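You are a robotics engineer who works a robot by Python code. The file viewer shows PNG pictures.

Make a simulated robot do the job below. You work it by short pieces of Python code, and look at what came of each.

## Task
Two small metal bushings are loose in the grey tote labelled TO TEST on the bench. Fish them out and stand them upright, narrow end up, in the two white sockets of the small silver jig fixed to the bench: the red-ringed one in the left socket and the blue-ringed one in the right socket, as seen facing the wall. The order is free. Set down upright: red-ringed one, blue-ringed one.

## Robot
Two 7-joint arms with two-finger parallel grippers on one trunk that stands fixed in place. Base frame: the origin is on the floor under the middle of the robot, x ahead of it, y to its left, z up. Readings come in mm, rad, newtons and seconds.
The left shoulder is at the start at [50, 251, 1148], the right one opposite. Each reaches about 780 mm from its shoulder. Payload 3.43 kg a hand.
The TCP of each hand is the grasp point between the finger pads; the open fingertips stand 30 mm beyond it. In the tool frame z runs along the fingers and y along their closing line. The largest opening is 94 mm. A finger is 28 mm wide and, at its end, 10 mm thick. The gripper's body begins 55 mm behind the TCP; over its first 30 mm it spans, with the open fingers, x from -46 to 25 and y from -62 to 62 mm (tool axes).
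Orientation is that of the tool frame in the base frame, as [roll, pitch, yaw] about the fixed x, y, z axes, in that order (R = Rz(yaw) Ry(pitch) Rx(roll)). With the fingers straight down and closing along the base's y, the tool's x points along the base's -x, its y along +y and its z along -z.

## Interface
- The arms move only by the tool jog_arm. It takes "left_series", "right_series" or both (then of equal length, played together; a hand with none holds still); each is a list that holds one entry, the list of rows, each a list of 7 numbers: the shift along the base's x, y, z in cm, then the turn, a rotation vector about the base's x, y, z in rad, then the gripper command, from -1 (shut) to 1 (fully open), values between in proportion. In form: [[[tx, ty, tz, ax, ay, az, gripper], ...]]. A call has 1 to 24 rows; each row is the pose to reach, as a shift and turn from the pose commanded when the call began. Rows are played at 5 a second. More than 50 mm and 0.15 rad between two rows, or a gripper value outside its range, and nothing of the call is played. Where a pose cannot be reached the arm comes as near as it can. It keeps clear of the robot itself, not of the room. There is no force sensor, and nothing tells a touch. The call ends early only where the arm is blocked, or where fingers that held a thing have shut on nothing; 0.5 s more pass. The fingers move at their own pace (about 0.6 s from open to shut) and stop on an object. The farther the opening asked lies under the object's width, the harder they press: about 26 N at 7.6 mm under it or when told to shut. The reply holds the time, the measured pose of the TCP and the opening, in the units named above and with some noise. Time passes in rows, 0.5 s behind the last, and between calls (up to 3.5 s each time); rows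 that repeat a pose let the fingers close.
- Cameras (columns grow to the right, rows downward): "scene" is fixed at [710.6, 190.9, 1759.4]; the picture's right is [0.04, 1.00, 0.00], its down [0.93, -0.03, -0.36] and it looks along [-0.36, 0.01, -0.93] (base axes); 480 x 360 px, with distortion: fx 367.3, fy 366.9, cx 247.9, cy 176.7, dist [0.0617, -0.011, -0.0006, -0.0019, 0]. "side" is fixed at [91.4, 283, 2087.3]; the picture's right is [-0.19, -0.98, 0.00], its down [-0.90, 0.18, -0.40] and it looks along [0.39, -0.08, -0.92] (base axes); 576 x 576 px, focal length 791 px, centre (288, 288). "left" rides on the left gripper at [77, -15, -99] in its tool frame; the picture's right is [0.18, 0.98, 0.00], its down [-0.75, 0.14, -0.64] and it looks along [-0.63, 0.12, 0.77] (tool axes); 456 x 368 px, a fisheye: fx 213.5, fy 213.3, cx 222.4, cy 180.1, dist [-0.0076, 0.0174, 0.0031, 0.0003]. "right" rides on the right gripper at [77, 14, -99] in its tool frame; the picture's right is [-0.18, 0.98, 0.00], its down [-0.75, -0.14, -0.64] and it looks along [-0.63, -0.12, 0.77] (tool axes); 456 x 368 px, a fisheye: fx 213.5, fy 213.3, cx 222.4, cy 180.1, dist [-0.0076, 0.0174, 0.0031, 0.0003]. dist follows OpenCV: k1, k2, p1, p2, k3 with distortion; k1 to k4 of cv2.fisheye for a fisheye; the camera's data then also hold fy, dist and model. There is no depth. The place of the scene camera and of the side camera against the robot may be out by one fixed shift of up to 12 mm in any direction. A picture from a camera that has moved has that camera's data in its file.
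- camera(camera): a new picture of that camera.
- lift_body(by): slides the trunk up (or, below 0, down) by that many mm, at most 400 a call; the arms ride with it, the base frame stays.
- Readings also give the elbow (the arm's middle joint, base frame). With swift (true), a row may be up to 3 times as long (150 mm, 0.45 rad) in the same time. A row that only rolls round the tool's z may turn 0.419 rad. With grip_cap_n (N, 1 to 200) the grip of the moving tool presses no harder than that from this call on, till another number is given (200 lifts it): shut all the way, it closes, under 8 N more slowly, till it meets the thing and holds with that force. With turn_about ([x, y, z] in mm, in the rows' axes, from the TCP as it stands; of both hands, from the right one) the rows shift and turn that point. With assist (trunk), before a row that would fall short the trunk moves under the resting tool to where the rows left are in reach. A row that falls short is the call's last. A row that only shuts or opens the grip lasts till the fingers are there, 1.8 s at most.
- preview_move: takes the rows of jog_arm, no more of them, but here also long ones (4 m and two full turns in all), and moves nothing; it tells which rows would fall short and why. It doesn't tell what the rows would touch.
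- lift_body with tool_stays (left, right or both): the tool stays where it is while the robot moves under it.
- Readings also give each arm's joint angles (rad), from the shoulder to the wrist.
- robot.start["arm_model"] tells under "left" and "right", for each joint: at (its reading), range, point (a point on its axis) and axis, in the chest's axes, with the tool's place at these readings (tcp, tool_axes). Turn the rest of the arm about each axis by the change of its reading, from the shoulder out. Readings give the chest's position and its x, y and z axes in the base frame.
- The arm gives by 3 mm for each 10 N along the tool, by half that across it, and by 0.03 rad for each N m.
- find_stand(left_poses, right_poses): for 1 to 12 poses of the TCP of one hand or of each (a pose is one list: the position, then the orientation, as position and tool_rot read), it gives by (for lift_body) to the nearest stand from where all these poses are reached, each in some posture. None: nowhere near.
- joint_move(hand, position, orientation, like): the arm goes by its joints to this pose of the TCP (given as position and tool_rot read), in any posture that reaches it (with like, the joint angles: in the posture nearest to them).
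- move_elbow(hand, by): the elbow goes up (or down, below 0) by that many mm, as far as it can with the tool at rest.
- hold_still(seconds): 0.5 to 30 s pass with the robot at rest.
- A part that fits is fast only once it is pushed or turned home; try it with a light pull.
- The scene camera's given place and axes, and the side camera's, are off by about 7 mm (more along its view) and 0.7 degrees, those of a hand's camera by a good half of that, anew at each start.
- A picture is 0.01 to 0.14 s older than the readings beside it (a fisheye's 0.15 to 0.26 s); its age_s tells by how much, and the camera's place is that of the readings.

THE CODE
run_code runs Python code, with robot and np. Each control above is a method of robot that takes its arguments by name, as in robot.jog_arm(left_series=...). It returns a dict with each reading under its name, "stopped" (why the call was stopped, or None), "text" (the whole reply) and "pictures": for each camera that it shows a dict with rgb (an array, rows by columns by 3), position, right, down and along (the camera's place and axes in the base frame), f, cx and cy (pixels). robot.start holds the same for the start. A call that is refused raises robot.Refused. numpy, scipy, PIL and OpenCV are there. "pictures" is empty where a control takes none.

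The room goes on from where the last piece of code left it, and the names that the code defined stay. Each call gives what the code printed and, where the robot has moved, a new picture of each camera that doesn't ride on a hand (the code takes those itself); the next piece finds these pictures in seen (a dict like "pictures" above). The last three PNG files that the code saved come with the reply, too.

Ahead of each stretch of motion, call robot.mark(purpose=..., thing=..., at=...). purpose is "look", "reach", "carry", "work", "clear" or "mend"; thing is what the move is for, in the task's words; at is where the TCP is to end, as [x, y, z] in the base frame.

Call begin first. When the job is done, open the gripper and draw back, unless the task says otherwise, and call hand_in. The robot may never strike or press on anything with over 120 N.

Request:
begin()

```text
The code runs in /workdir/runs/start0.
time_s: 0.0
left_position: [213.2, 266.0, 1215.1]
left_tool_rot: [-3.141, 0.002, -3.141]
left_grip_width: 93.7
left_joint angles: [0.211, 2.244, 0.646, 2.182, -0.513, 1.735, -2.267]
left_elbow: [27.6, 476.0, 1344.0]
right_position: [340.1, -35.4, 1218.9]
right_tool_rot: [3.141, 0.001, -3.141]
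right_grip_width: 94.0
right_joint angles: [2.002, 0.197, -1.183, 1.553, -1.11, 2.011, -1.595]
right_elbow: [313.4, -291.4, 1278.2]
trunk travel left (down, up): [-363.0, 69.0]
chest position: [0.1, 0.5, 1148.3]
chest axes: [[1.0, 0.0, 0.0], [0.0, 1.0, 0.0], [0.0, 0.0, 1.0]]
at 0 s; pictures: scene, side
```

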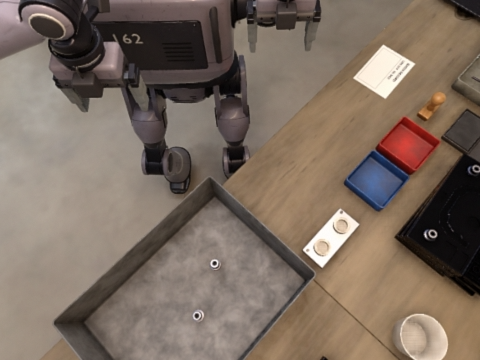

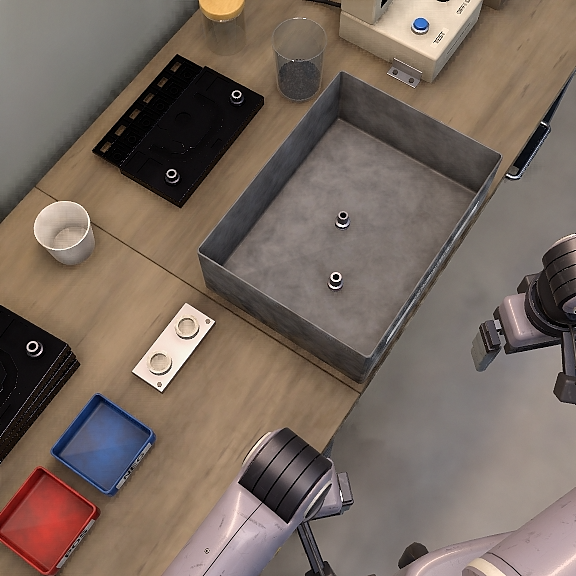

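```python
import cv2, json
from PIL import Image
s=robot.start
print(s.keys())
for k,v in s.items():
    if k!='pictures': print(k, v)
for c,p in s['pictures'].items():
    print(c,{k:(v if k!='rgb' else v.shape) for k,v in p.items()})
def save(img,name,box=None,sc=3):
    if box: img=img[box[1]:box[3],box[0]:box[2]]
    im=cv2.resize(img,None,fx=sc,fy=sc,interpolation=cv2.INTER_CUBIC)
    Image.fromarray(im).save(name)
save(s['pictures']['scene']['rgb'],'a.png',sc=3)
save(s['pictures']['side']['rgb'],'b.png',sc=2)
```

```text
dict_keys(['stopped', 'text', 'time_s', 'left_position', 'left_tool_rot', 'left_grip_width', 'left_joint angles', 'left_elbow', 'right_position', 'right_tool_rot', 'right_grip_width', 'right_joint angles', 'right_elbow', 'trunk travel left (down, up)', 'chest position', 'chest axes', 'pictures', 'arm_model'])
stopped None
text time_s: 0.0
left_position: [213.2, 266.0, 1215.1]
left_tool_rot: [-3.141, 0.002, -3.141]
left_grip_width: 93.7
left_joint angles: [0.211, 2.244, 0.646, 2.182, -0.513, 1.735, -2.267]
left_elbow: [27.6, 476.0, 1344.0]
right_position: [340.1, -35.4, 1218.9]
right_tool_rot: [3.141, 0.001, -3.141]
right_grip_width: 94.0
right_joint angles: [2.002, 0.197, -1.183, 1.553, -1.11, 2.011, -1.595]
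right_elbow: [313.4, -291.4, 1278.2]
trunk travel left (down, up): [-363.0, 69.0]
chest position: [0.1, 0.5, 1148.3]
chest axes: [[1.0, 0.0, 0.0], [0.0, 1.0, 0.0], [0.0, 0.0, 1.0]]
time_s 0.0
left_position [213.2, 266.0, 1215.1]
left_tool_rot [-3.141, 0.002, -3.141]
left_grip_width 93.7
left_joint angles [0.211, 2.244, 0.646, 2.182, -0.513, 1.735, -2.267]
left_elbow [27.6, 476.0, 1344.0]
right_position [340.1, -35.4, 1218.9]
right_tool_rot [3.141, 0.001, -3.141]
right_grip_width 94.0
right_joint angles [2.002, 0.197, -1.183, 1.553, -1.11, 2.011, -1.595]
right_elbow [313.4, -291.4, 1278.2]
trunk travel left (down, up) [-363.0, 69.0]
chest position [0.1, 0.5, 1148.3]
chest axes [[1.0, 0.0, 0.0], [0.0, 1.0, 0.0], [0.0, 0.0, 1.0]]
arm_model {'left': {'at': [0.21101, 2.24397, 0.6456, 2.18096, -0.514, 1.73398, -2.26701], 'range': [[-1.15192, 2.96706], [-0.40143, 2.56563], [-2.56563, 2.56563], [0.03491, 2.51327], [-2.86234, 2.86234], [-2.00713, 2.00713], [-3.00197, 3.00197]], 'point': [[50.0, 186.7, 0.0], [50.0, 251.1, 0.0], [38.3, 320.9, 54.4], [24.8, 476.3, 194.0], [88.9, 415.2, 226.3], [213.1, 267.3, 258.6], [213.2, 267.2, 203.6]], 'axis': [[0.0, -1.0, 0.0], [0.9778, 0.0, 0.2094], [0.1305, -0.7819, -0.6096], [0.7191, 0.498, -0.4846], [-0.6341, 0.7555, -0.1647], [0.7659, 0.6429, 0.0003], [-0.0017, 0.0015, 1.0]], 'slides': [False, False, False, False, False, False, False], 'tcp': [213.4, 267.0, 68.6], 'tool_axes': [[-1.0, -0.002, -0.0017], [-0.002, 1.0, -0.0015], [0.0017, -0.0015, -1.0]]}, 'right': {'at': [2.00189, 0.19652, -1.18386, 1.55299, -1.11003, 2.00992, -1.59541], 'range': [[-1.15192, 2.96706], [-0.40143, 2.56563], [-2.56563, 2.56563], [0.03491, 2.51327], [-2.86234, 2.86234], [-2.00713, 2.00713], [-3.00197, 3.00197]], 'point': [[50.0, -186.7, 0.0], [50.0, -251.1, 0.0],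 [129.6, -268.6, 36.6], [315.3, -291.1, 130.3], [335.2, -211.9, 177.6], [339.6, -34.8, 261.0], [339.6, -34.7, 206.0]], 'axis': [[0.0, -1.0, 0.0], [0.4179, 0.0, -0.9085], [0.891, -0.1952, 0.4099], [-0.4539, -0.3701, 0.8105], [0.0224, 0.9046, 0.4257], [-0.9997, 0.0247, 0.0], [0.0, 0.0005, -1.0]], 'slides': [False, False, False, False, False, False, False], 'tcp': [339.6, -34.7, 71.0], 'tool_axes': [[-1.0, 0.0001, 0.0], [0.0001, 1.0, 0.0005], [0.0, 0.0005, -1.0]]}}
scene {'position': array([ 710.6,  190.9, 1759.4]), 'right': array([0.0354, 0.9994, 0.    ]), 'down': array([ 0.9317, -0.033 , -0.3618]), 'along': array([-0.3616,  0.0128, -0.9322]), 'f': 367.3, 'cx': 247.9, 'cy': 176.7, 'fy': 366.9, 'dist': array([ 0.0617, -0.011 , -0.0006, -0.0019,  0.    ]), 'model': 'radial', 'age_s': 0.096, 'rgb': (360, 480, 3)}
right {'position': array([ 262.8,  -20. , 1317.3]), 'right': array([ 1.852e-01,  9.827e-01, -8.000e-04]), 'down': array([ 0.7534, -0.1414,  0.6422]), 'along': array([ 0.631 , -0.1195, -0.7666]), 'f': 213.5, 'cx': 222.4, 'cy': 180.1, 'fy': 213.3, 'dist': array([-0.0076,  0.0174,  0.0031,  0.0003]), 'model': 'fisheye', 'age_s': 0.172, 'rgb': (368, 456, 3)}
left {'position': array([ 135.7,  252.3, 1315.5]), 'right': array([-0.1867,  0.9824, -0.0033]), 'down': array([0.7518, 0.145 , 0.6433]), 'along': array([ 0.6324,  0.1176, -0.7657]), 'f': 213.5, 'cx': 222.4, 'cy': 180.1, 'fy': 213.3, 'dist': array([-0.0076,  0.0174,  0.0031,  0.0003]), 'model': 'fisheye', 'age_s': 0.211, 'rgb': (368, 456, 3)}
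side {'position': array([  91.4,  283. , 2087.3]), 'right': array([-0.1919, -0.9814,  0.    ]), 'down': array([-0.9002,  0.176 , -0.3984]), 'along': array([ 0.391 , -0.0765, -0.9172]), 'f': 791.3, 'cx': 288.0, 'cy': 288.0, 'age_s': 0.096, 'rgb': (576, 576, 3)}
at 0 s; pictures: a.png, b.png
```

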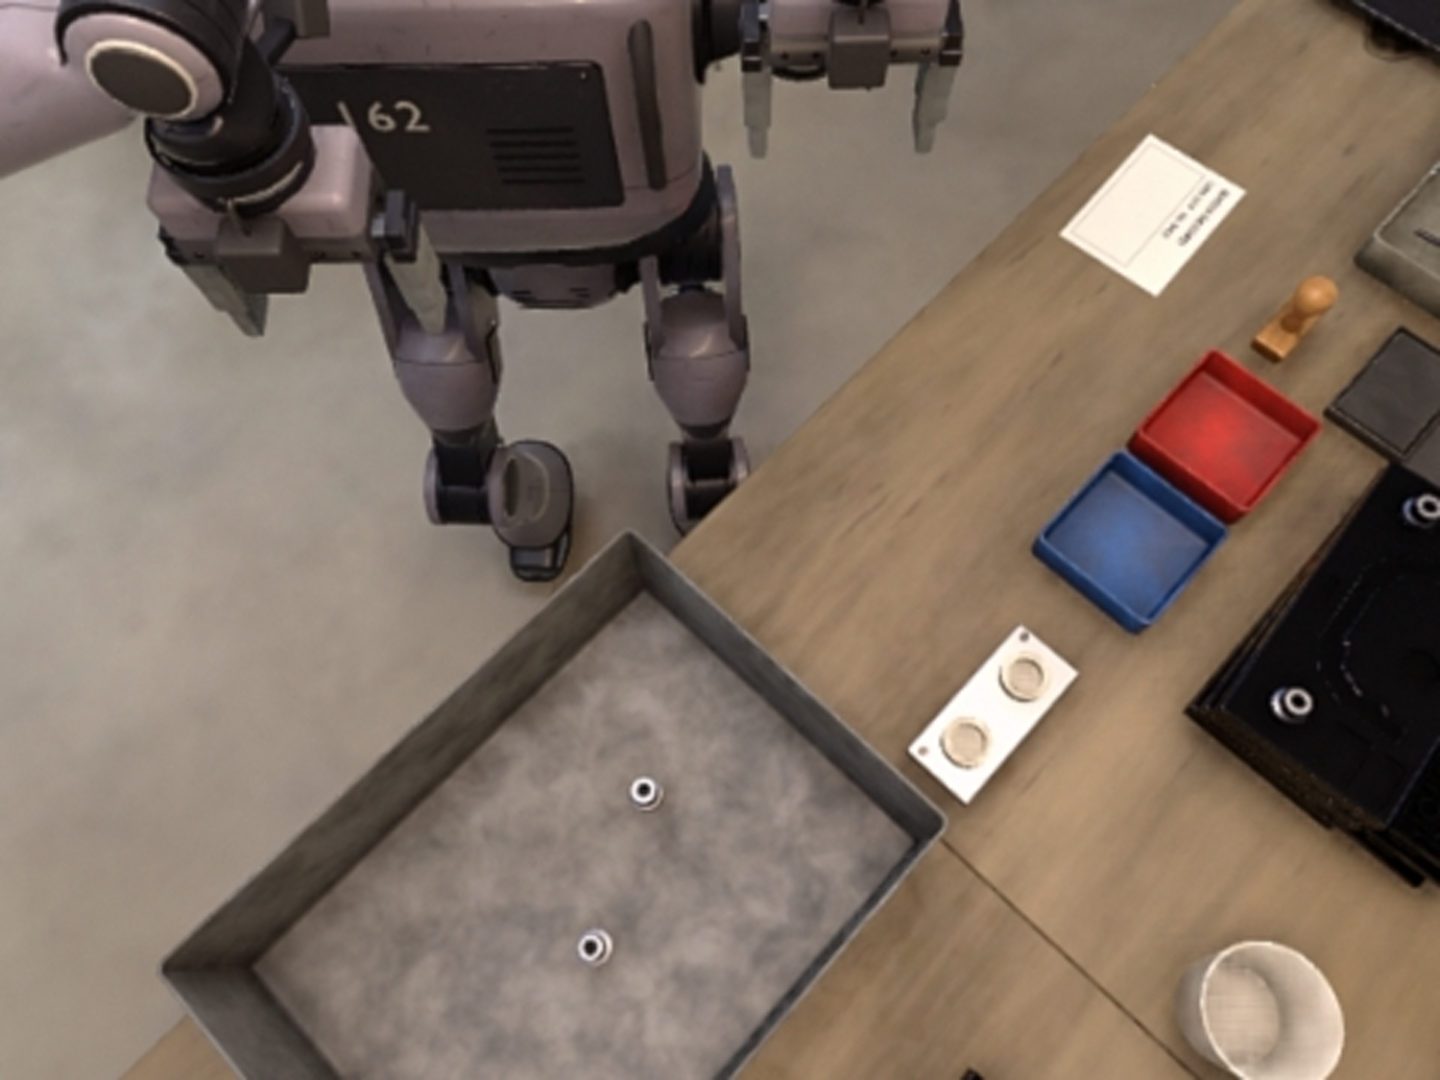

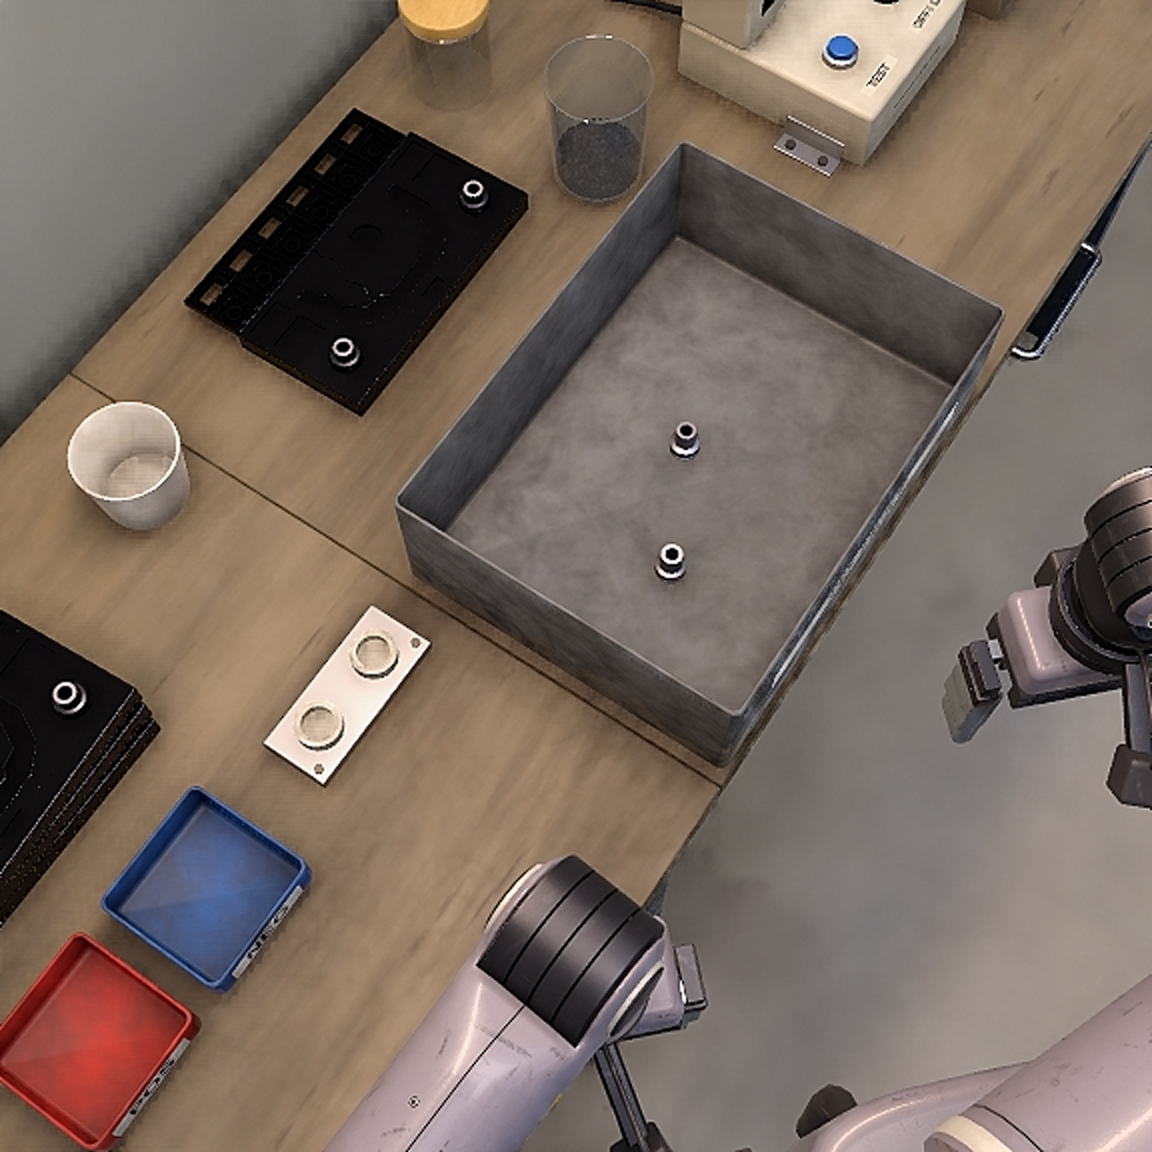

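```python
P=s['pictures']
def crop(img,c,r,sc):
    x,y=int(round(c[0])),int(round(c[1]))
    im=cv2.copyMakeBorder(img,r,r,r,r,cv2.BORDER_CONSTANT)[y:y+2*r,x:x+2*r]
    return cv2.resize(im,None,fx=sc,fy=sc,interpolation=cv2.INTER_CUBIC)
a=np.hstack([crop(P['scene']['rgb'],c,16,12) for c in [(215,264),(198,316),(322,247),(341,226)]])
b=np.hstack([crop(P['side']['rgb'],c,16,12) for c in [(335,281),(342,220),(187,327),(160,363)]])
Image.fromarray(np.vstack([a,b])).save('a.png')
save(P['left']['rgb'],'b.png',sc=2);save(P['right']['rgb'],'c.png',sc=2)
```

```text
at 0 s; pictures: a.png, b.png, c.png
```

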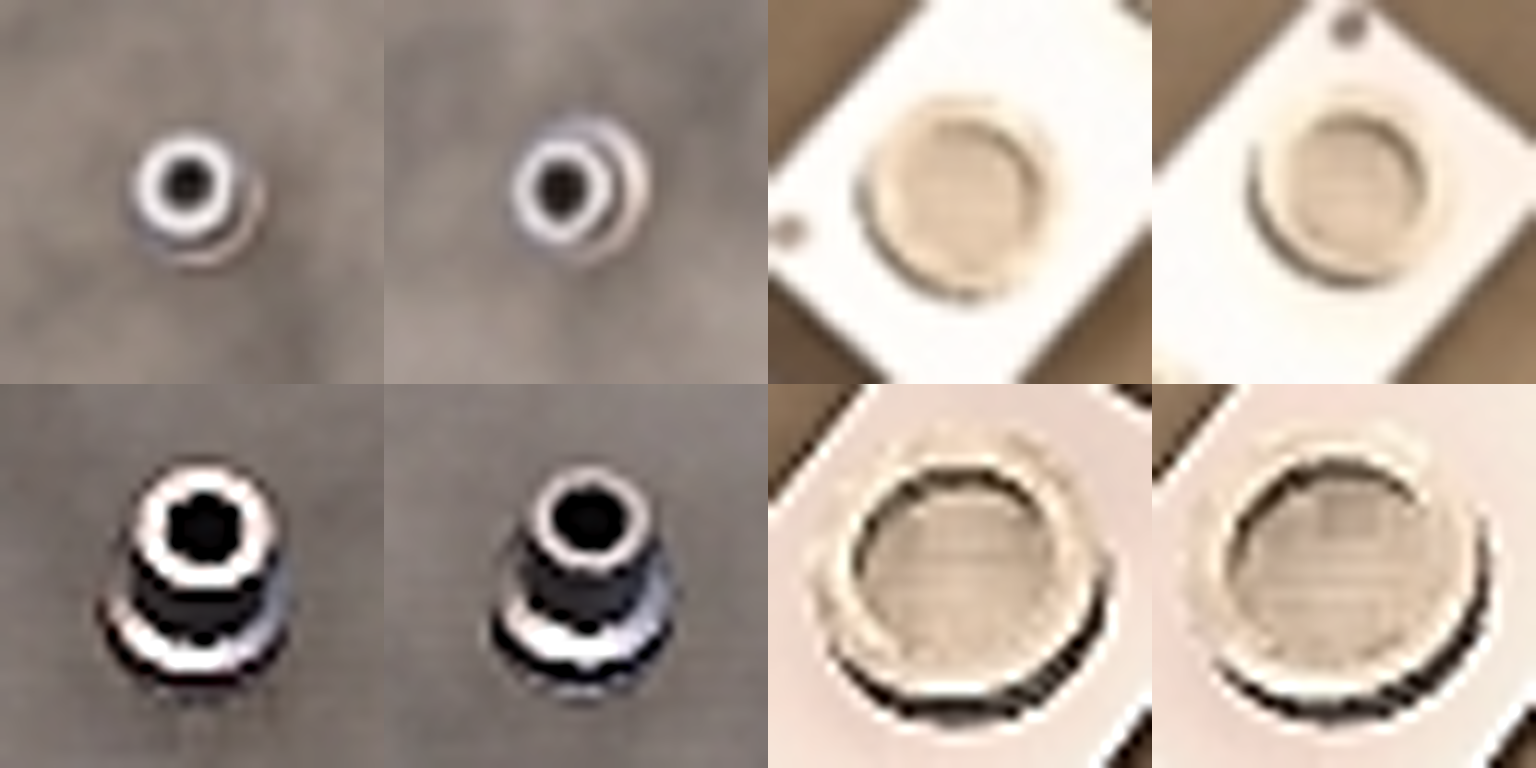

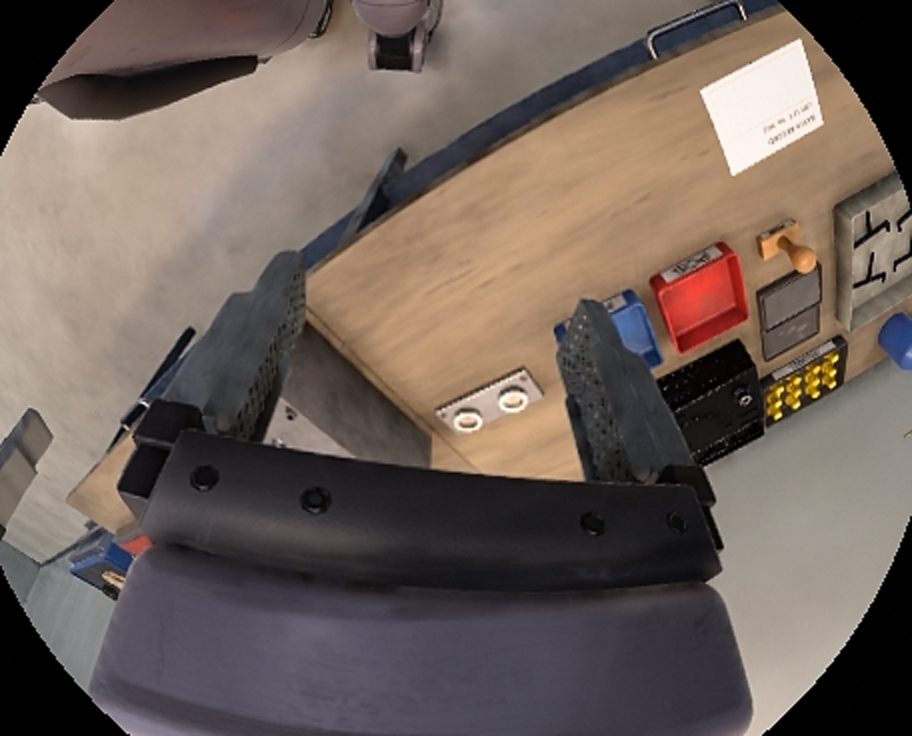

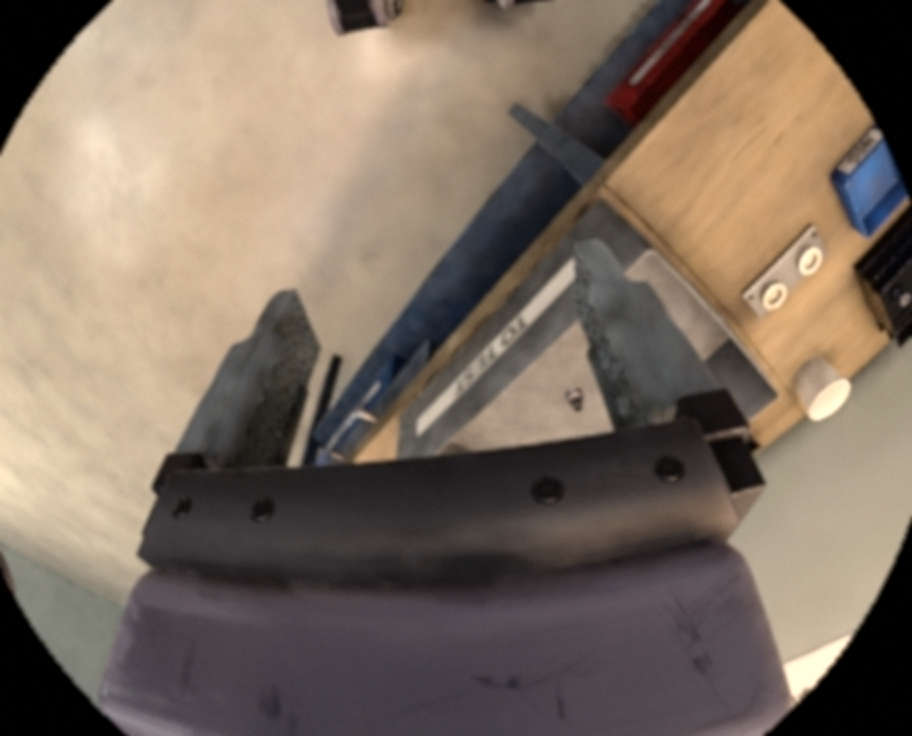

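```python
from scipy.spatial.transform import Rotation as Rot
from scipy.optimize import least_squares
np.set_printoptions(precision=3,suppress=True,linewidth=150)
def K(p): return np.array([[p['f'],0,p['cx']],[0,p.get('fy',p['f']),p['cy']],[0,0,1.]])
def ray(p,uv):
    uv=np.array(uv,float).reshape(1,1,2)
    m=p.get('model')
    if m=='fisheye': n=cv2.fisheye.undistortPoints(uv,K(p),np.array(p['dist'],float))[0,0]
    elif m=='radial': n=cv2.undistortPoints(uv,K(p),np.array(p['dist'],float))[0,0]
    else: n=(uv[0,0]-[p['cx'],p['cy']])/p['f']
    d=n[0]*p['right']+n[1]*p['down']+p['along']
    return np.array(p['position'],float),d/np.linalg.norm(d)
def proj(p,X):
    X=np.atleast_2d(np.array(X,float))-p['position']
    c=np.stack([X@p['right'],X@p['down'],X@p['along']],1)
    m=p.get('model')
    if m=='fisheye': return cv2.fisheye.projectPoints(c.reshape(-1,1,3),np.zeros(3),np.zeros(3),K(p),np.array(p['dist'],float))[0][:,0]
    return cv2.projectPoints(c,np.zeros(3),np.zeros(3),K(p),np.array(p['dist'],float) if m=='radial' else None)[0][:,0]
def tri(rs):
    A=np.zeros((3,3));b=np.zeros(3)
    for o,d in rs:
        M=np.eye(3)-np.outer(d,d);A+=M;b+=M@o
    X=np.linalg.solve(A,b)
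    return X,[float(round(np.linalg.norm(np.cross(X-o,d)),1)) for o,d in rs]
def onz(p,uv,z):
    o,d=ray(p,uv);return o+d*(z-o[2])/d[2]
def cc(c,xy,r=16,sc=12): return (c[0]-r+(xy[0]+.5)/sc-.5,c[1]-r+(xy[1]+.5)/sc-.5)
def u3(x,y,sc=3): return ((x+.5)/sc-.5,(y+.5)/sc-.5)
pts={
'b1top':(cc((215,264),(186,182)),cc((335,281),(203,527-384))),
'b2top':(cc((198,316),(562-384,190)),cc((342,220),(589-384,518-384))),
'sR':(cc((322,247),(965-768,190)),cc((187,327),(955-768,565-384))),
'sL':(cc((341,226),(1357-1152,182)),cc((160,363),(1337-1152,560-384))),
'toteA':(u3(628,532),u3(735,716,2)),
'toteB':(u3(946,823),u3(397,500,2)),
'toteC':(u3(162,968),u3(1003,311,2)),
'toteCfloor':(u3(254,966),u3(951,387,2)),
'jig1':(u3(909,750),u3(432,642,2)),
'jig2':(u3(966,803),u3(372,605,2)),
'jig3':(u3(1079,673),u3(264,742,2)),
'jig4':(u3(1022,625),u3(324,784,2)),
'scr1':(u3(923,750),u3(415,643,2)),
'scr2':(u3(1024,637),u3(318,769,2)),
'lidbush':(u3(1296,701),u3(66,694,2)),
}
for k,(a,b) in pts.items():
    print(k,*tri([ray(P['scene'],a),ray(P['side'],b)]))
print('sR',*tri([ray(P['left'],u3(467,421,2)),ray(P['right'],u3(775,296,2))]))
print('sL',*tri([ray(P['left'],u3(514,401,2)),ray(P['right'],u3(811,260,2))]))
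print('b1',*tri([ray(P['left'],u3(291,415,2)),ray(P['right'],u3(576,404,2))]))
```

```text
b1top [589.861 114.24  931.233] [6.2, 6.2]
b2top [696.382  78.211 932.708] [5.7, 5.7]
sR [559.411 360.715 916.24 ] [5.1, 5.1]
sL [510.004 411.467 914.809] [6.0, 6.0]
toteA [ 419.962  110.673 1018.443] [6.4, 6.4]
toteB [ 631.65   318.67  1027.045] [4.8, 4.8]
toteC [ 698.259 -168.431 1030.179] [8.4, 8.4]
toteCfloor [ 698.101 -154.201  921.612] [4.6, 4.6]
jig1 [563.225 315.696 905.524] [7.1, 7.1]
jig2 [604.348 356.721 904.68 ] [5.5, 5.5]
jig3 [506.878 456.345 903.421] [6.0, 6.0]
jig4 [465.273 416.248 900.777] [7.2, 7.2]
scr1 [564.107 327.686 906.812] [5.6, 5.6]
scr2 [476.534 417.323 904.004] [5.6, 5.6]
lidbush [548.295 585.624 972.526] [4.7, 4.7]
sR [554.53  360.463 928.282] [0.3, 0.3]
sL [505.392 412.145 927.629] [0.9, 0.9]
b1 [723.043  87.947 858.839] [29.7, 29.7]
at 0 s; pictures: none, as the robot has not moved
```

```python
def cam(name,n=1):
    ps=[]
    for i in range(n):
        r=robot.camera(camera=name); ps.append(r['pictures'][name])
    p=dict(ps[-1])
    p['rgb']=np.clip(np.mean([q['rgb'].astype(float) for q in ps],0)+.5,0,255).astype(np.uint8)
    for k in ['position','right','down','along']:
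        p[k]=np.mean([q[k] for q in ps],0)
    p['all']=ps; p['reply']={k:v for k,v in r.items() if k!='pictures'}
    return p
A0={c:cam(c,6) for c in ['scene','side','left','right']}
print(A0['left']['reply'])
print([q['position'] for q in A0['left']['all']])
a=np.hstack([crop(A0['scene']['rgb'],c,16,12) for c in [(215,264),(198,316),(322,247),(341,226)]])
b=np.hstack([crop(A0['side']['rgb'],c,16,12) for c in [(335,281),(342,220),(187,327),(160,363)]])
Image.fromarray(np.vstack([a,b])).save('a.png')
save(A0['left']['rgb'],'b.png',box=(60,100,380,260),sc=5)
c=np.hstack([crop(A0['scene']['rgb'],(285,40),50,5),crop(A0['scene']['rgb'],(105,80),50,5),crop(A0['side']['rgb'],(515,330),50,5)])
Image.fromarray(c).save('c.png')
def Rtool(yaw,tilt):
    # yaw: heading of lean (0 = +x); tilt: fingers lean away from robot
    return Rot.from_euler('z',yaw)*Rot.from_euler('y',-tilt)*Rot.from_matrix(np.diag([-1.,1,-1]))
for nm,X,yaw in [('b1',(590,114,950),-0.1),('b2',(696,78,950),-0.25),('sR',(557,360,950),0),('sL',(508,412,950),0)]:
    for t in [0,10,20,30,35,40,45]:
        R=Rtool(yaw,np.radians(t)); z=R.as_matrix()[:,2]
        p=np.array(X)-[20*z[0],20*z[1],0]
        r=robot.find_stand(left_poses=[list(map(float,p))+list(map(float,R.as_euler('xyz')))])
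        print(nm,t,r['text'][:150])
```

```text
{'stopped': None, 'text': 'taken', 'taken': ''}
[array([ 135.7,  252.3, 1315.5]), array([ 135.7,  252.3, 1315.5]), array([ 135.7,  252.3, 1315.5]), array([ 135.7,  252.3, 1315.5]), array([ 135.7,  252.3, 1315.5]), array([ 135.7,  252.3, 1315.5])]
b1 0 by: 0.0
b1 10 by: 0.0
b1 20 by: 0.0
b1 30 by: 0.0
b1 35 by: 0.0
b1 40 by: 0.0
b1 45 by: 0.0
b2 0 by: None
b2 10 by: None
b2 20 by: None
b2 30 by: None
b2 35 by: 0.0
b2 40 by: 0.0
b2 45 by: 0.0
sR 0 by: 0.0
sR 10 by: 0.0
sR 20 by: 0.0
sR 30 by: 0.0
sR 35 by: 0.0
sR 40 by: 0.0
sR 45 by: 0.0
sL 0 by: 0.0
sL 10 by: 0.0
sL 20 by: 0.0
sL 30 by: 0.0
sL 35 by: 0.0
sL 40 by: 0.0
sL 45 by: 0.0
at 0 s; pictures: scene, side, a.png, b.png, c.png
```

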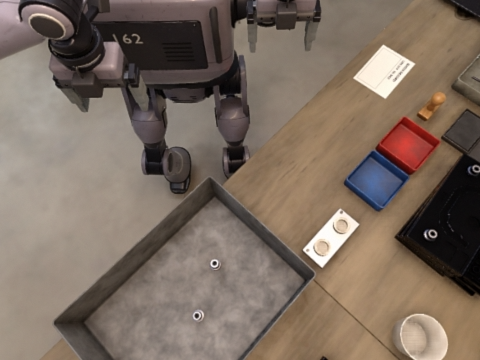

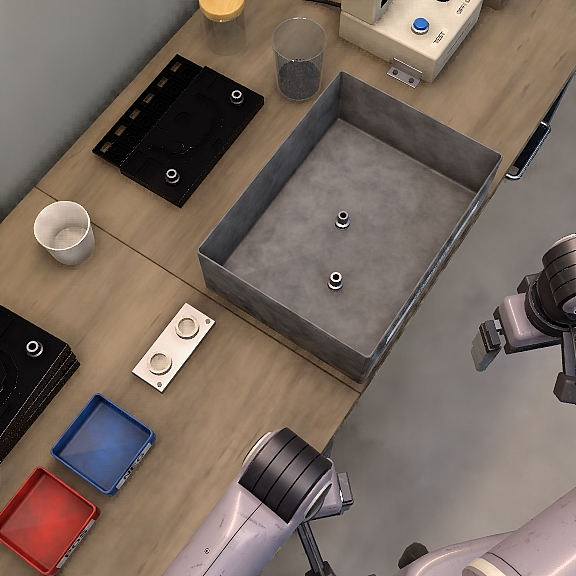

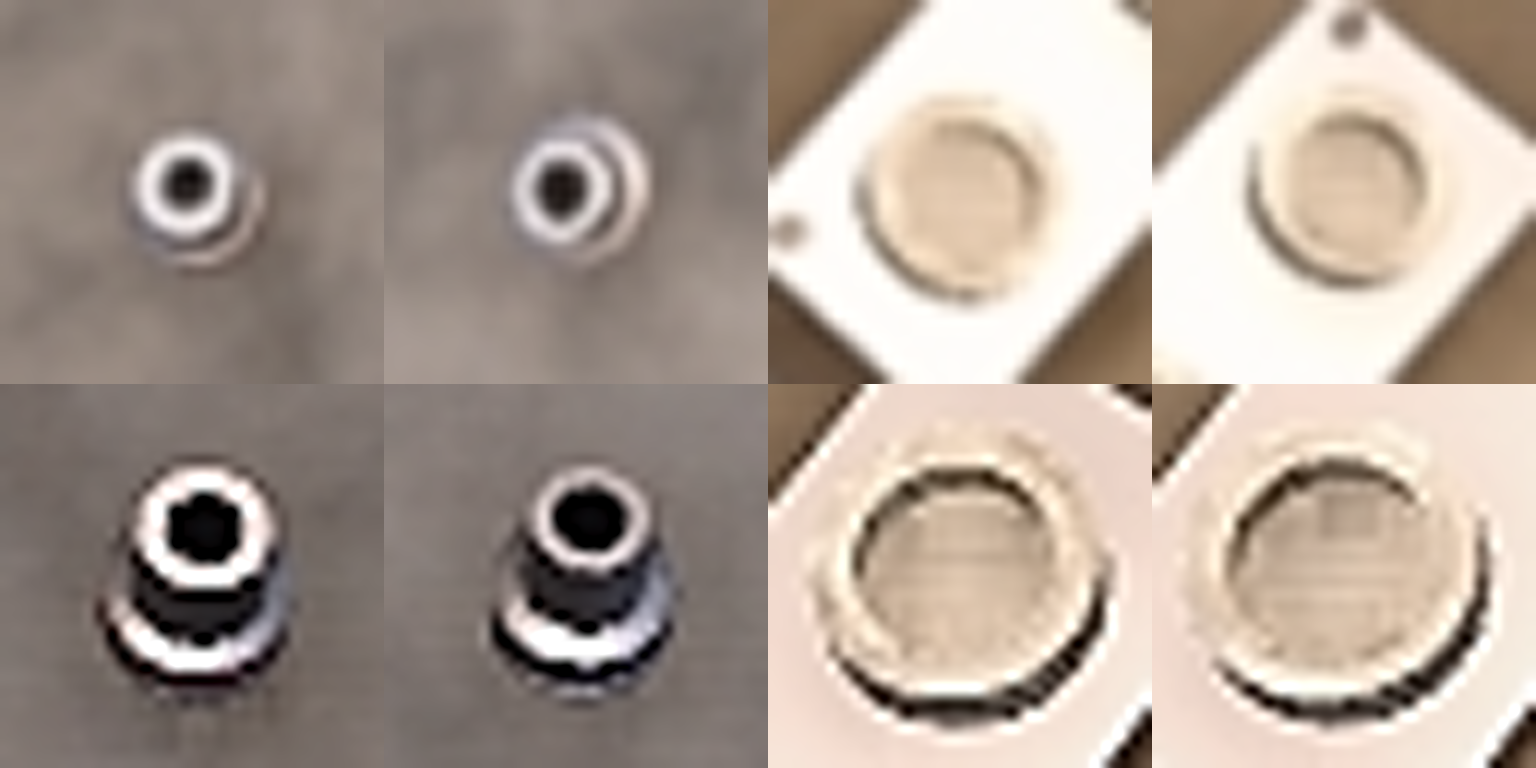

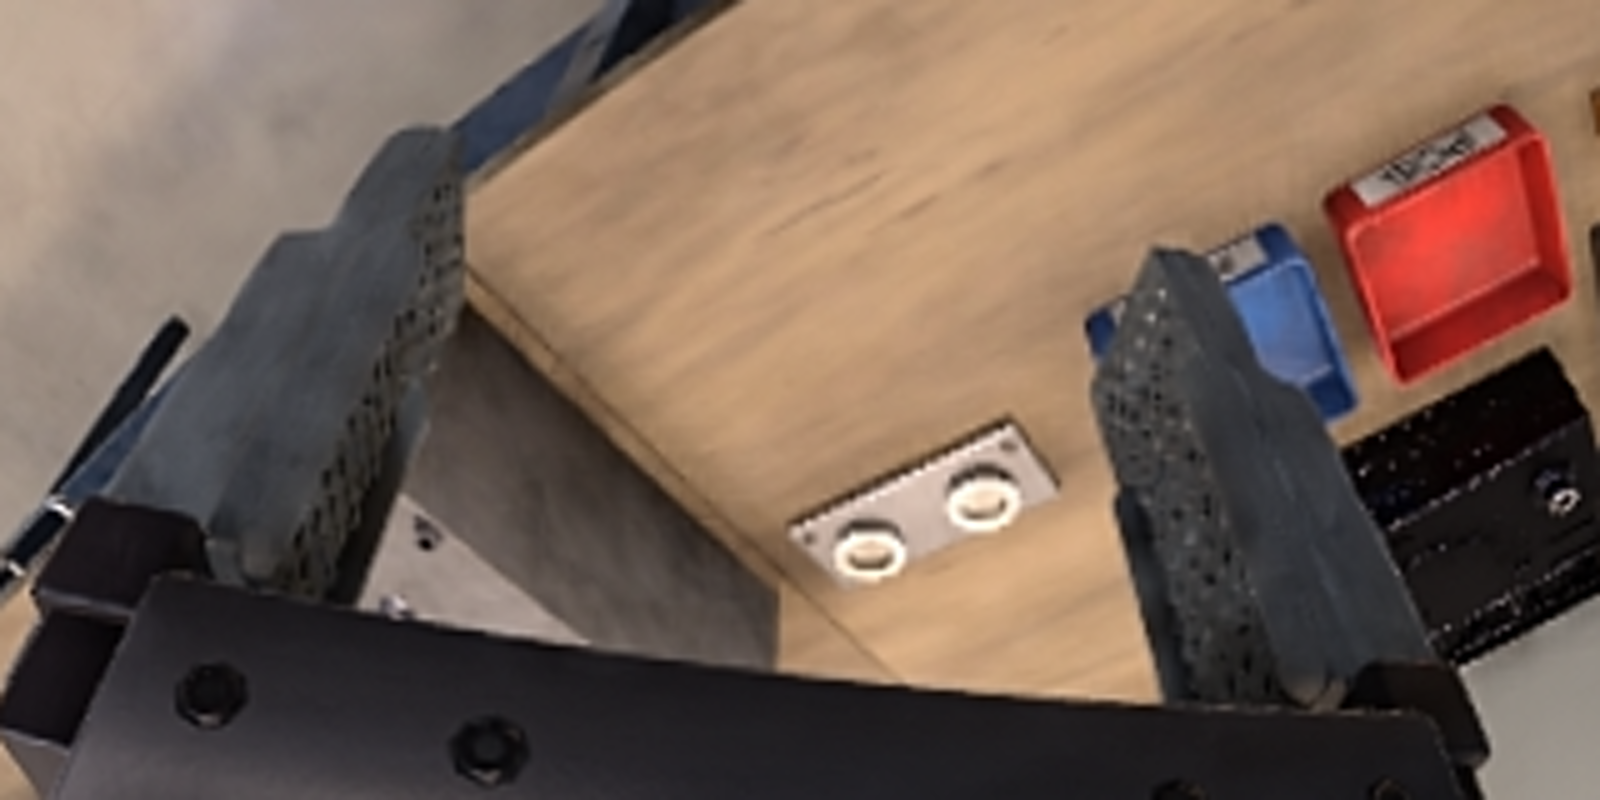

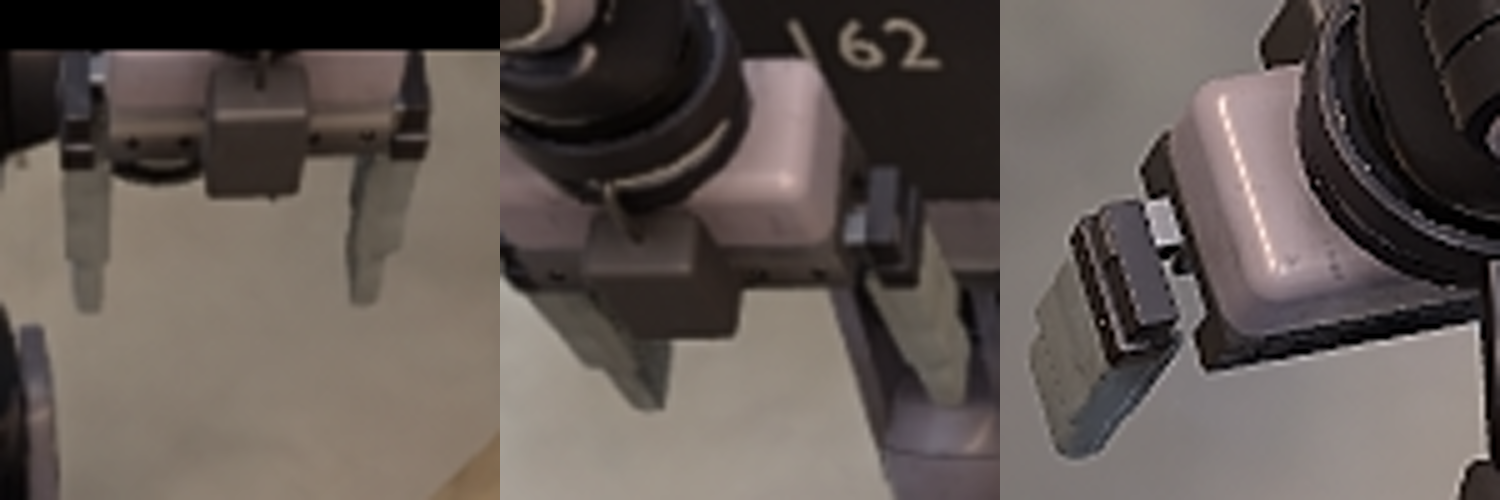

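```python
def pose(r,h='left'): return np.array(r[h+'_position'],float),Rot.from_euler('xyz',r[h+'_tool_rot'])
def totool(p,T):
    t,R=T;q=dict(p);q['position']=R.inv().apply(p['position']-t)
    for k in['right','down','along']: q[k]=R.inv().apply(p[k])
    return q
T0=pose(s);LT=totool(A0['left'],T0)
print({k:LT[k] for k in['position','right','down','along']})
def ub(x,y,box,sc): return (box[0]+(x+.5)/sc-.5,box[1]+(y+.5)/sc-.5)
for xy,yy in [((1155,250),47),((1093,385),47),((1098,430),47),((1115,480),47),((1280,690),47),((1210,470),47),((1165,700),47),((452,130),-47),((466,290),-47),((280,570),-47),((380,350),-47),((420,380),-47),((340,590),-47)]:
    o,d=ray(LT,ub(*xy,(60,100),5));print(xy,o+d*(yy-o[1])/d[1])
def overlay(p,curves,box,sc,name=None,gain=1):
    im=cv2.resize(p['rgb'][box[1]:box[3],box[0]:box[2]],None,fx=sc,fy=sc,interpolation=cv2.INTER_CUBIC)
    if gain!=1: im=(255*(im/255.)**(1/gain)).astype(np.uint8)
    im=np.ascontiguousarray(im)
    for C,col in curves:
        uv=(proj(p,C)-box[:2]+.5)*sc-.5
        cv2.polylines(im,[np.round(uv*16).astype(np.int32)],False,col,1,cv2.LINE_AA,4)
    if name: Image.fromarray(im).save(name)
    return im
def dens(Pn,n=10):
    Pn=np.array(Pn,float);return np.vstack([np.linspace(Pn[i],Pn[i+1],n) for i in range(len(Pn)-1)])
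pads=[(dens([[14,y,-50],[14,y,30],[-14,y,30],[-14,y,-50]]),(0,255,0)) for y in(47,-47)]
overlay(LT,pads,(60,100,380,260),5,'a.png',1.5)
overlay(totool(A0['right'],pose(s,'right')),pads,(60,100,380,260),5,'b.png',1.5);
```

```text
{'position': array([  77.307,  -13.714, -100.547]), 'right': array([0.186, 0.983, 0.002]), 'down': array([-0.753,  0.144, -0.642]), 'along': array([-0.631,  0.118,  0.767])}
(1155, 250) [11.9   47.    23.175]
(1093, 385) [-13.951  47.     24.397]
(1098, 430) [-16.252  47.     16.474]
(1115, 480) [-15.613  47.      5.034]
(1280, 690) [  3.812  47.    -45.016]
(1210, 470) [  4.911  47.    -14.272]
(1165, 700) [-17.547  47.    -31.322]
(452, 130) [ 17.977 -47.     12.652]
(466, 290) [-10.47  -47.     19.571]
(280, 570) [  5.363 -47.    -46.082]
(380, 350) [  5.992 -47.    -15.696]
(420, 380) [ -8.606 -47.     -2.885]
(340, 590) [-10.387 -47.    -35.262]
at 0 s; pictures: a.png, b.png
```

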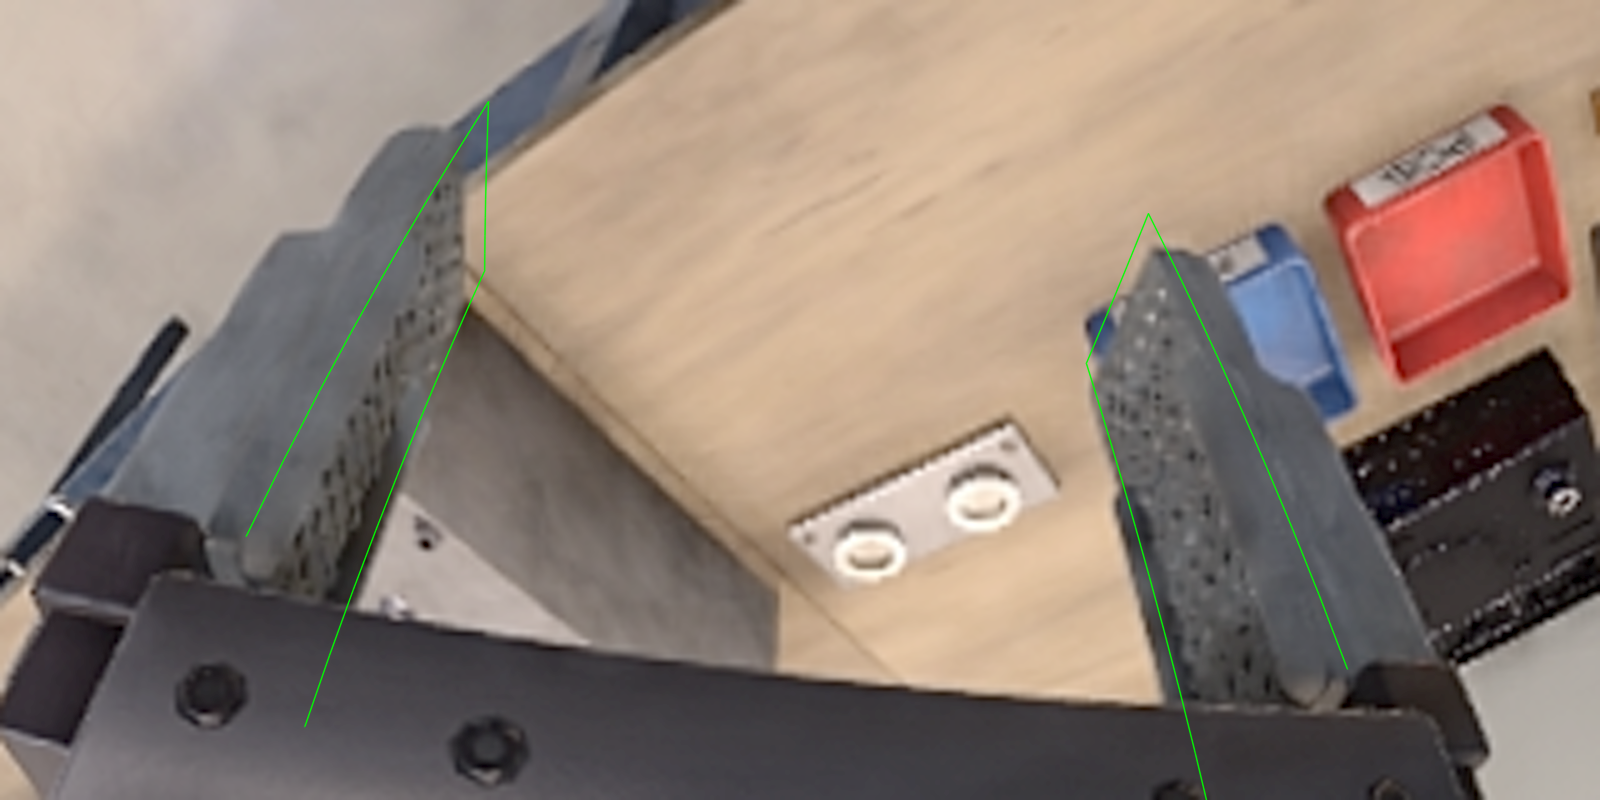

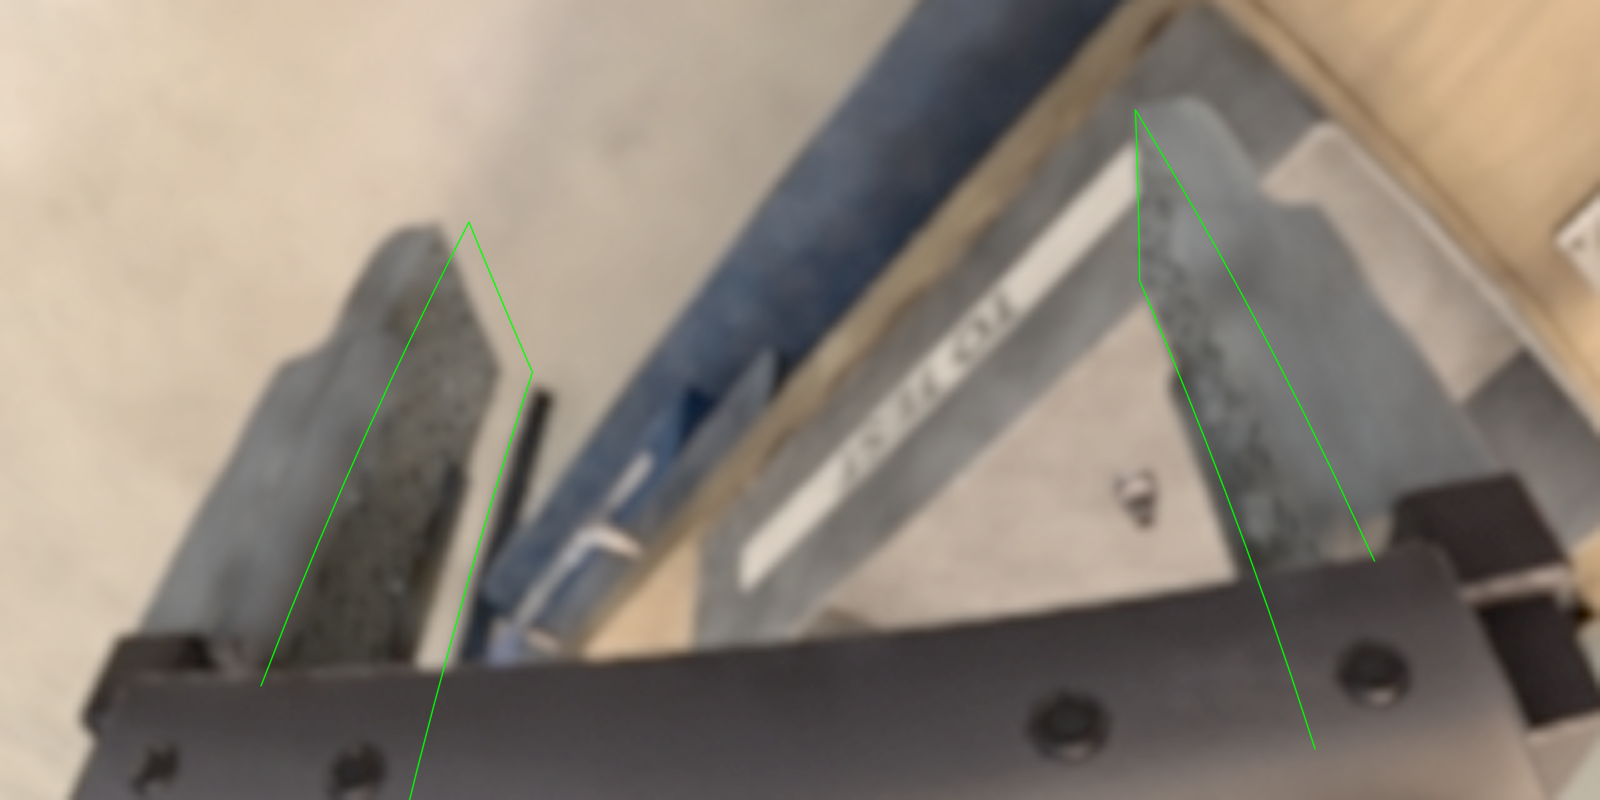

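```python
from scipy.spatial.transform import Slerp
from scipy.special import comb
CMD={'p':np.array(s['left_position']),'R':Rot.from_euler('xyz',s['left_tool_rot']),'g':1.0}
def gw(w): return 2*w/94-1
def bez(ctrl,n=400):
    ctrl=np.array(ctrl,float);m=len(ctrl)-1;t=np.linspace(0,1,n)[:,None]
    return sum(comb(m,i)*t**i*(1-t)**(m-i)*ctrl[i] for i in range(m+1))
def ease(n,a=0.3,b=0.35):
    t=np.linspace(0,1,1001);v=np.minimum(1,np.minimum(t/a,(1-t)/b));v=np.sin(v*np.pi/2)
    c=np.cumsum(v);c/=c[-1];return np.interp(np.arange(1,n+1)/n,t,c)
def plan(path,R=None,g=None,n=10,a=.3,b=.35,rspan=(0,1),gspan=(0,1)):
    L=np.r_[0,np.cumsum(np.linalg.norm(np.diff(path,axis=0),axis=1))]+np.arange(len(path))*1e-9
    R=CMD['R'] if R is None else R; g=CMD['g'] if g is None else g
    rv=(R*CMD['R'].inv()).as_rotvec();rows=[]
    for u in ease(n,a,b):
        p=np.array([np.interp(u*L[-1],L,path[:,i]) for i in range(3)])
        ur=np.clip((u-rspan[0])/(rspan[1]-rspan[0]),0,1);ug=np.clip((u-gspan[0])/(gspan[1]-gspan[0]),0,1)
        rows.append([float(x) for x in np.r_[(p-CMD['p'])/10,rv*ur,np.clip(CMD['g']+(g-CMD['g'])*ug,-1,1)]])
    return rows
def show(rows):
    a=np.array(rows);p=a[:,:3]*10+CMD['p'];st=np.linalg.norm(np.diff(np.vstack([CMD['p'],p]),axis=0),axis=1)
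    print(np.c_[p.round(1),st.round(1),a[:,3:]])
LOG=[]
def go(rows,**kw):
    r=robot.jog_arm(left_series=[rows],**kw)
    l=np.array(rows[-1]);CMD['p']=CMD['p']+l[:3]*10;CMD['R']=Rot.from_rotvec(l[3:6])*CMD['R'];CMD['g']=l[6]
    print(r['text']);print('stopped',r['stopped'],'cmd',CMD['p'],CMD['R'].as_euler('xyz'))
    LOG.append((r,dict(CMD)));return r
E=[572,119,1075]
rows=plan(bez([CMD['p'],[400,190,1200],[545,128,1170],E]),Rtool(-0.25,0),gw(50),n=15)
show(rows)
print(robot.preview_move(left_series=[rows])['text'])
```

```text
[[ 219.3    263.5   1214.6      6.6      0.       0.      -0.004    0.986]
 [ 236.7    256.4   1213.1     18.9      0.       0.      -0.015    0.945]
 [ 263.3    245.5   1210.5     28.8      0.       0.      -0.031    0.882]
 [ 295.8    232.2   1206.9     35.3      0.       0.      -0.052    0.806]
 [ 330.3    218.    1202.3     37.6      0.       0.001   -0.074    0.724]
 [ 364.8    203.7   1196.7     37.7      0.       0.001   -0.096    0.643]
 [ 399.1    189.5   1189.8     37.7      0.       0.001   -0.118    0.561]
 [ 433.     175.5   1181.1     37.7      0.       0.001   -0.139    0.479]
 [ 466.3    161.6   1170.1     37.7      0.001    0.001   -0.161    0.398]
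 [ 498.6    148.3   1155.7     37.7      0.001    0.001   -0.183    0.316]
 [ 527.8    136.3   1137.2     36.6      0.001    0.002   -0.204    0.237]
 [ 550.3    127.2   1115.8     32.5      0.001    0.002   -0.223    0.166]
 [ 564.1    121.9   1095.      25.5      0.001    0.002   -0.238    0.111]
 [ 570.4    119.6   1080.2     16.2      0.001    0.002   -0.247    0.076]
 [ 572.     119.    1075.       5.5      0.001    0.002   -0.251    0.064]]
left hand would fall short: row 9, 10, 11, 12, 13, 14, 15 (row 9: joint 2 at its end (1 is at the shoulder); short by 36.0 mm and 0.017 rad; another posture of the arm reaches the last pose; with assist the robot looks for a place from which the rows are in reach)
at 0 s; pictures: scene, side
```

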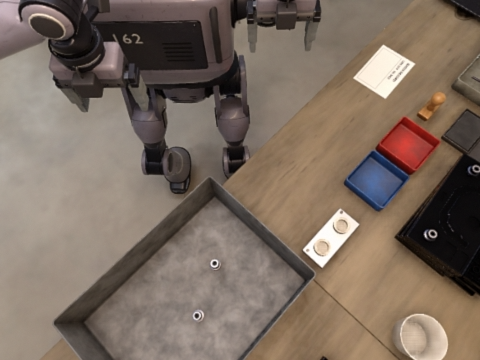

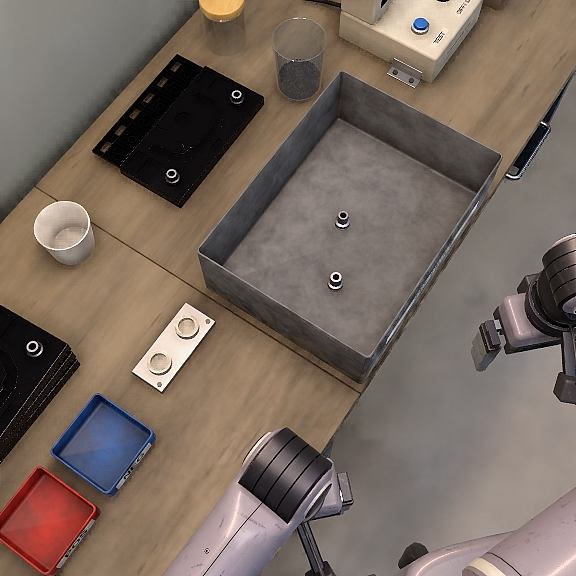

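```python
AM=s['arm_model']
def fk(q,h='left',chest=(0.1,0.5,1148.3)):
    m=AM[h];R=np.eye(3);t=np.zeros(3);pts=[]
    for i in range(7):
        p=np.array(m['point'][i]);a=np.array(m['axis'][i]);a=a/np.linalg.norm(a)
        pts.append(R@p+t+chest)
        Ri=Rot.from_rotvec(a*(q[i]-m['at'][i])).as_matrix()
        t=t+R@(p-Ri@p);R=R@Ri
    return R@np.array(m['tcp'])+t+chest,Rot.from_matrix(R@np.array(m['tool_axes']).T),np.array(pts)
lo,hi=np.array(AM['left']['range']).T
def ik(p,R,q0,w=0.5,fix=None):
    def f(q):
        t,Rq,_=fk(q);r=np.r_[t-p,200*(Rq*R.inv()).as_rotvec(),w*(q-q0)]
        if fix: r=np.r_[r,100*(q[fix[0]]-fix[1])]
        return r
    r=least_squares(f,np.clip(q0,lo+.01,hi-.01),bounds=(lo,hi));return r.x,np.linalg.norm(r.fun[:6])
q0=np.array(s['left_joint angles'])
print(fk(q0)[0])
for j3 in [-2,-1.8,-1.57,-1.3,-1.0,-.7,1,1.57,2]:
    best=None
    for sd in ([1.8,0.1,j3,0.6,1.5,1.6,-1.5],[1.8,0.1,j3,0.6,-1.5,1.6,0],[1.8,0.1,j3,0.6,-1.5,1.6,-2.9],[1.8,0.1,j3,0.6,1.5,1.6,2.9],[1.8,0.1,j3,0.6,-1.5,1.6,2.9]):
        q,e=ik(np.array(E),Rtool(-.25,0),np.array(sd),fix=(2,j3))
        if e<2: print(j3,q,round(e,1),fk(q)[2][3])
```

```text
[ 213.044  267.483 1216.696]
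-2 [ 1.964  0.133 -2.     0.84  -1.037  1.572 -2.769] 0.0 [ 328.07   272.92  1254.446]
-2 [ 1.964  0.133 -2.     0.84  -1.037  1.572 -2.769] 0.0 [ 328.072  272.927 1254.441]
-2 [ 1.964  0.133 -2.     0.84  -1.037  1.572 -2.769] 0.0 [ 328.073  272.92  1254.439]
-1.8 [ 1.885  0.16  -1.8    0.84  -1.223  1.649 -2.733] 0.0 [ 333.956  279.56  1235.665]
-1.8 [ 1.885  0.16  -1.8    0.84  -1.223  1.649 -2.733] 0.0 [ 333.957  279.565 1235.659]
-1.8 [ 1.885  0.159 -1.8    0.84  -1.223  1.649 -2.733] 0.0 [ 333.959  279.557 1235.658]
-1.57 [ 1.79   0.17  -1.57   0.84  -1.433  1.743 -2.709] 0.0 [ 339.714  282.205 1212.914]
-1.57 [ 1.79   0.17  -1.57   0.84  -1.433  1.743 -2.709] 0.0 [ 339.716  282.208 1212.907]
-1.57 [ 1.79   0.17  -1.57   0.84  -1.433  1.743 -2.709] 0.0 [ 339.717  282.199 1212.907]
-1.3 [ 1.68   0.155 -1.3    0.84  -1.684  1.857 -2.708] 0.0 [ 344.803  278.479 1185.922]
-1.3 [ 1.68   0.155 -1.3    0.84  -1.684  1.857 -2.708] 0.0 [ 344.804  278.479 1185.914]
-1.3 [ 1.68   0.155 -1.3    0.84  -1.684  1.857 -2.708] 0.0 [ 344.804  278.47  1185.915]
-1.0 [ 1.565  0.104 -1.     0.84  -1.979  1.981 -2.743] 0.0 [ 347.929  265.755 1157.478]
-1.0 [ 1.565  0.104 -1.     0.84  -1.979  1.981 -2.743] 0.0 [ 347.93   265.75  1157.471]
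-1.0 [ 1.565  0.104 -1.     0.84  -1.979  1.981 -2.743] 0.0 [ 347.93   265.742 1157.474]
at 0 s; pictures: none, as the robot has not moved
```

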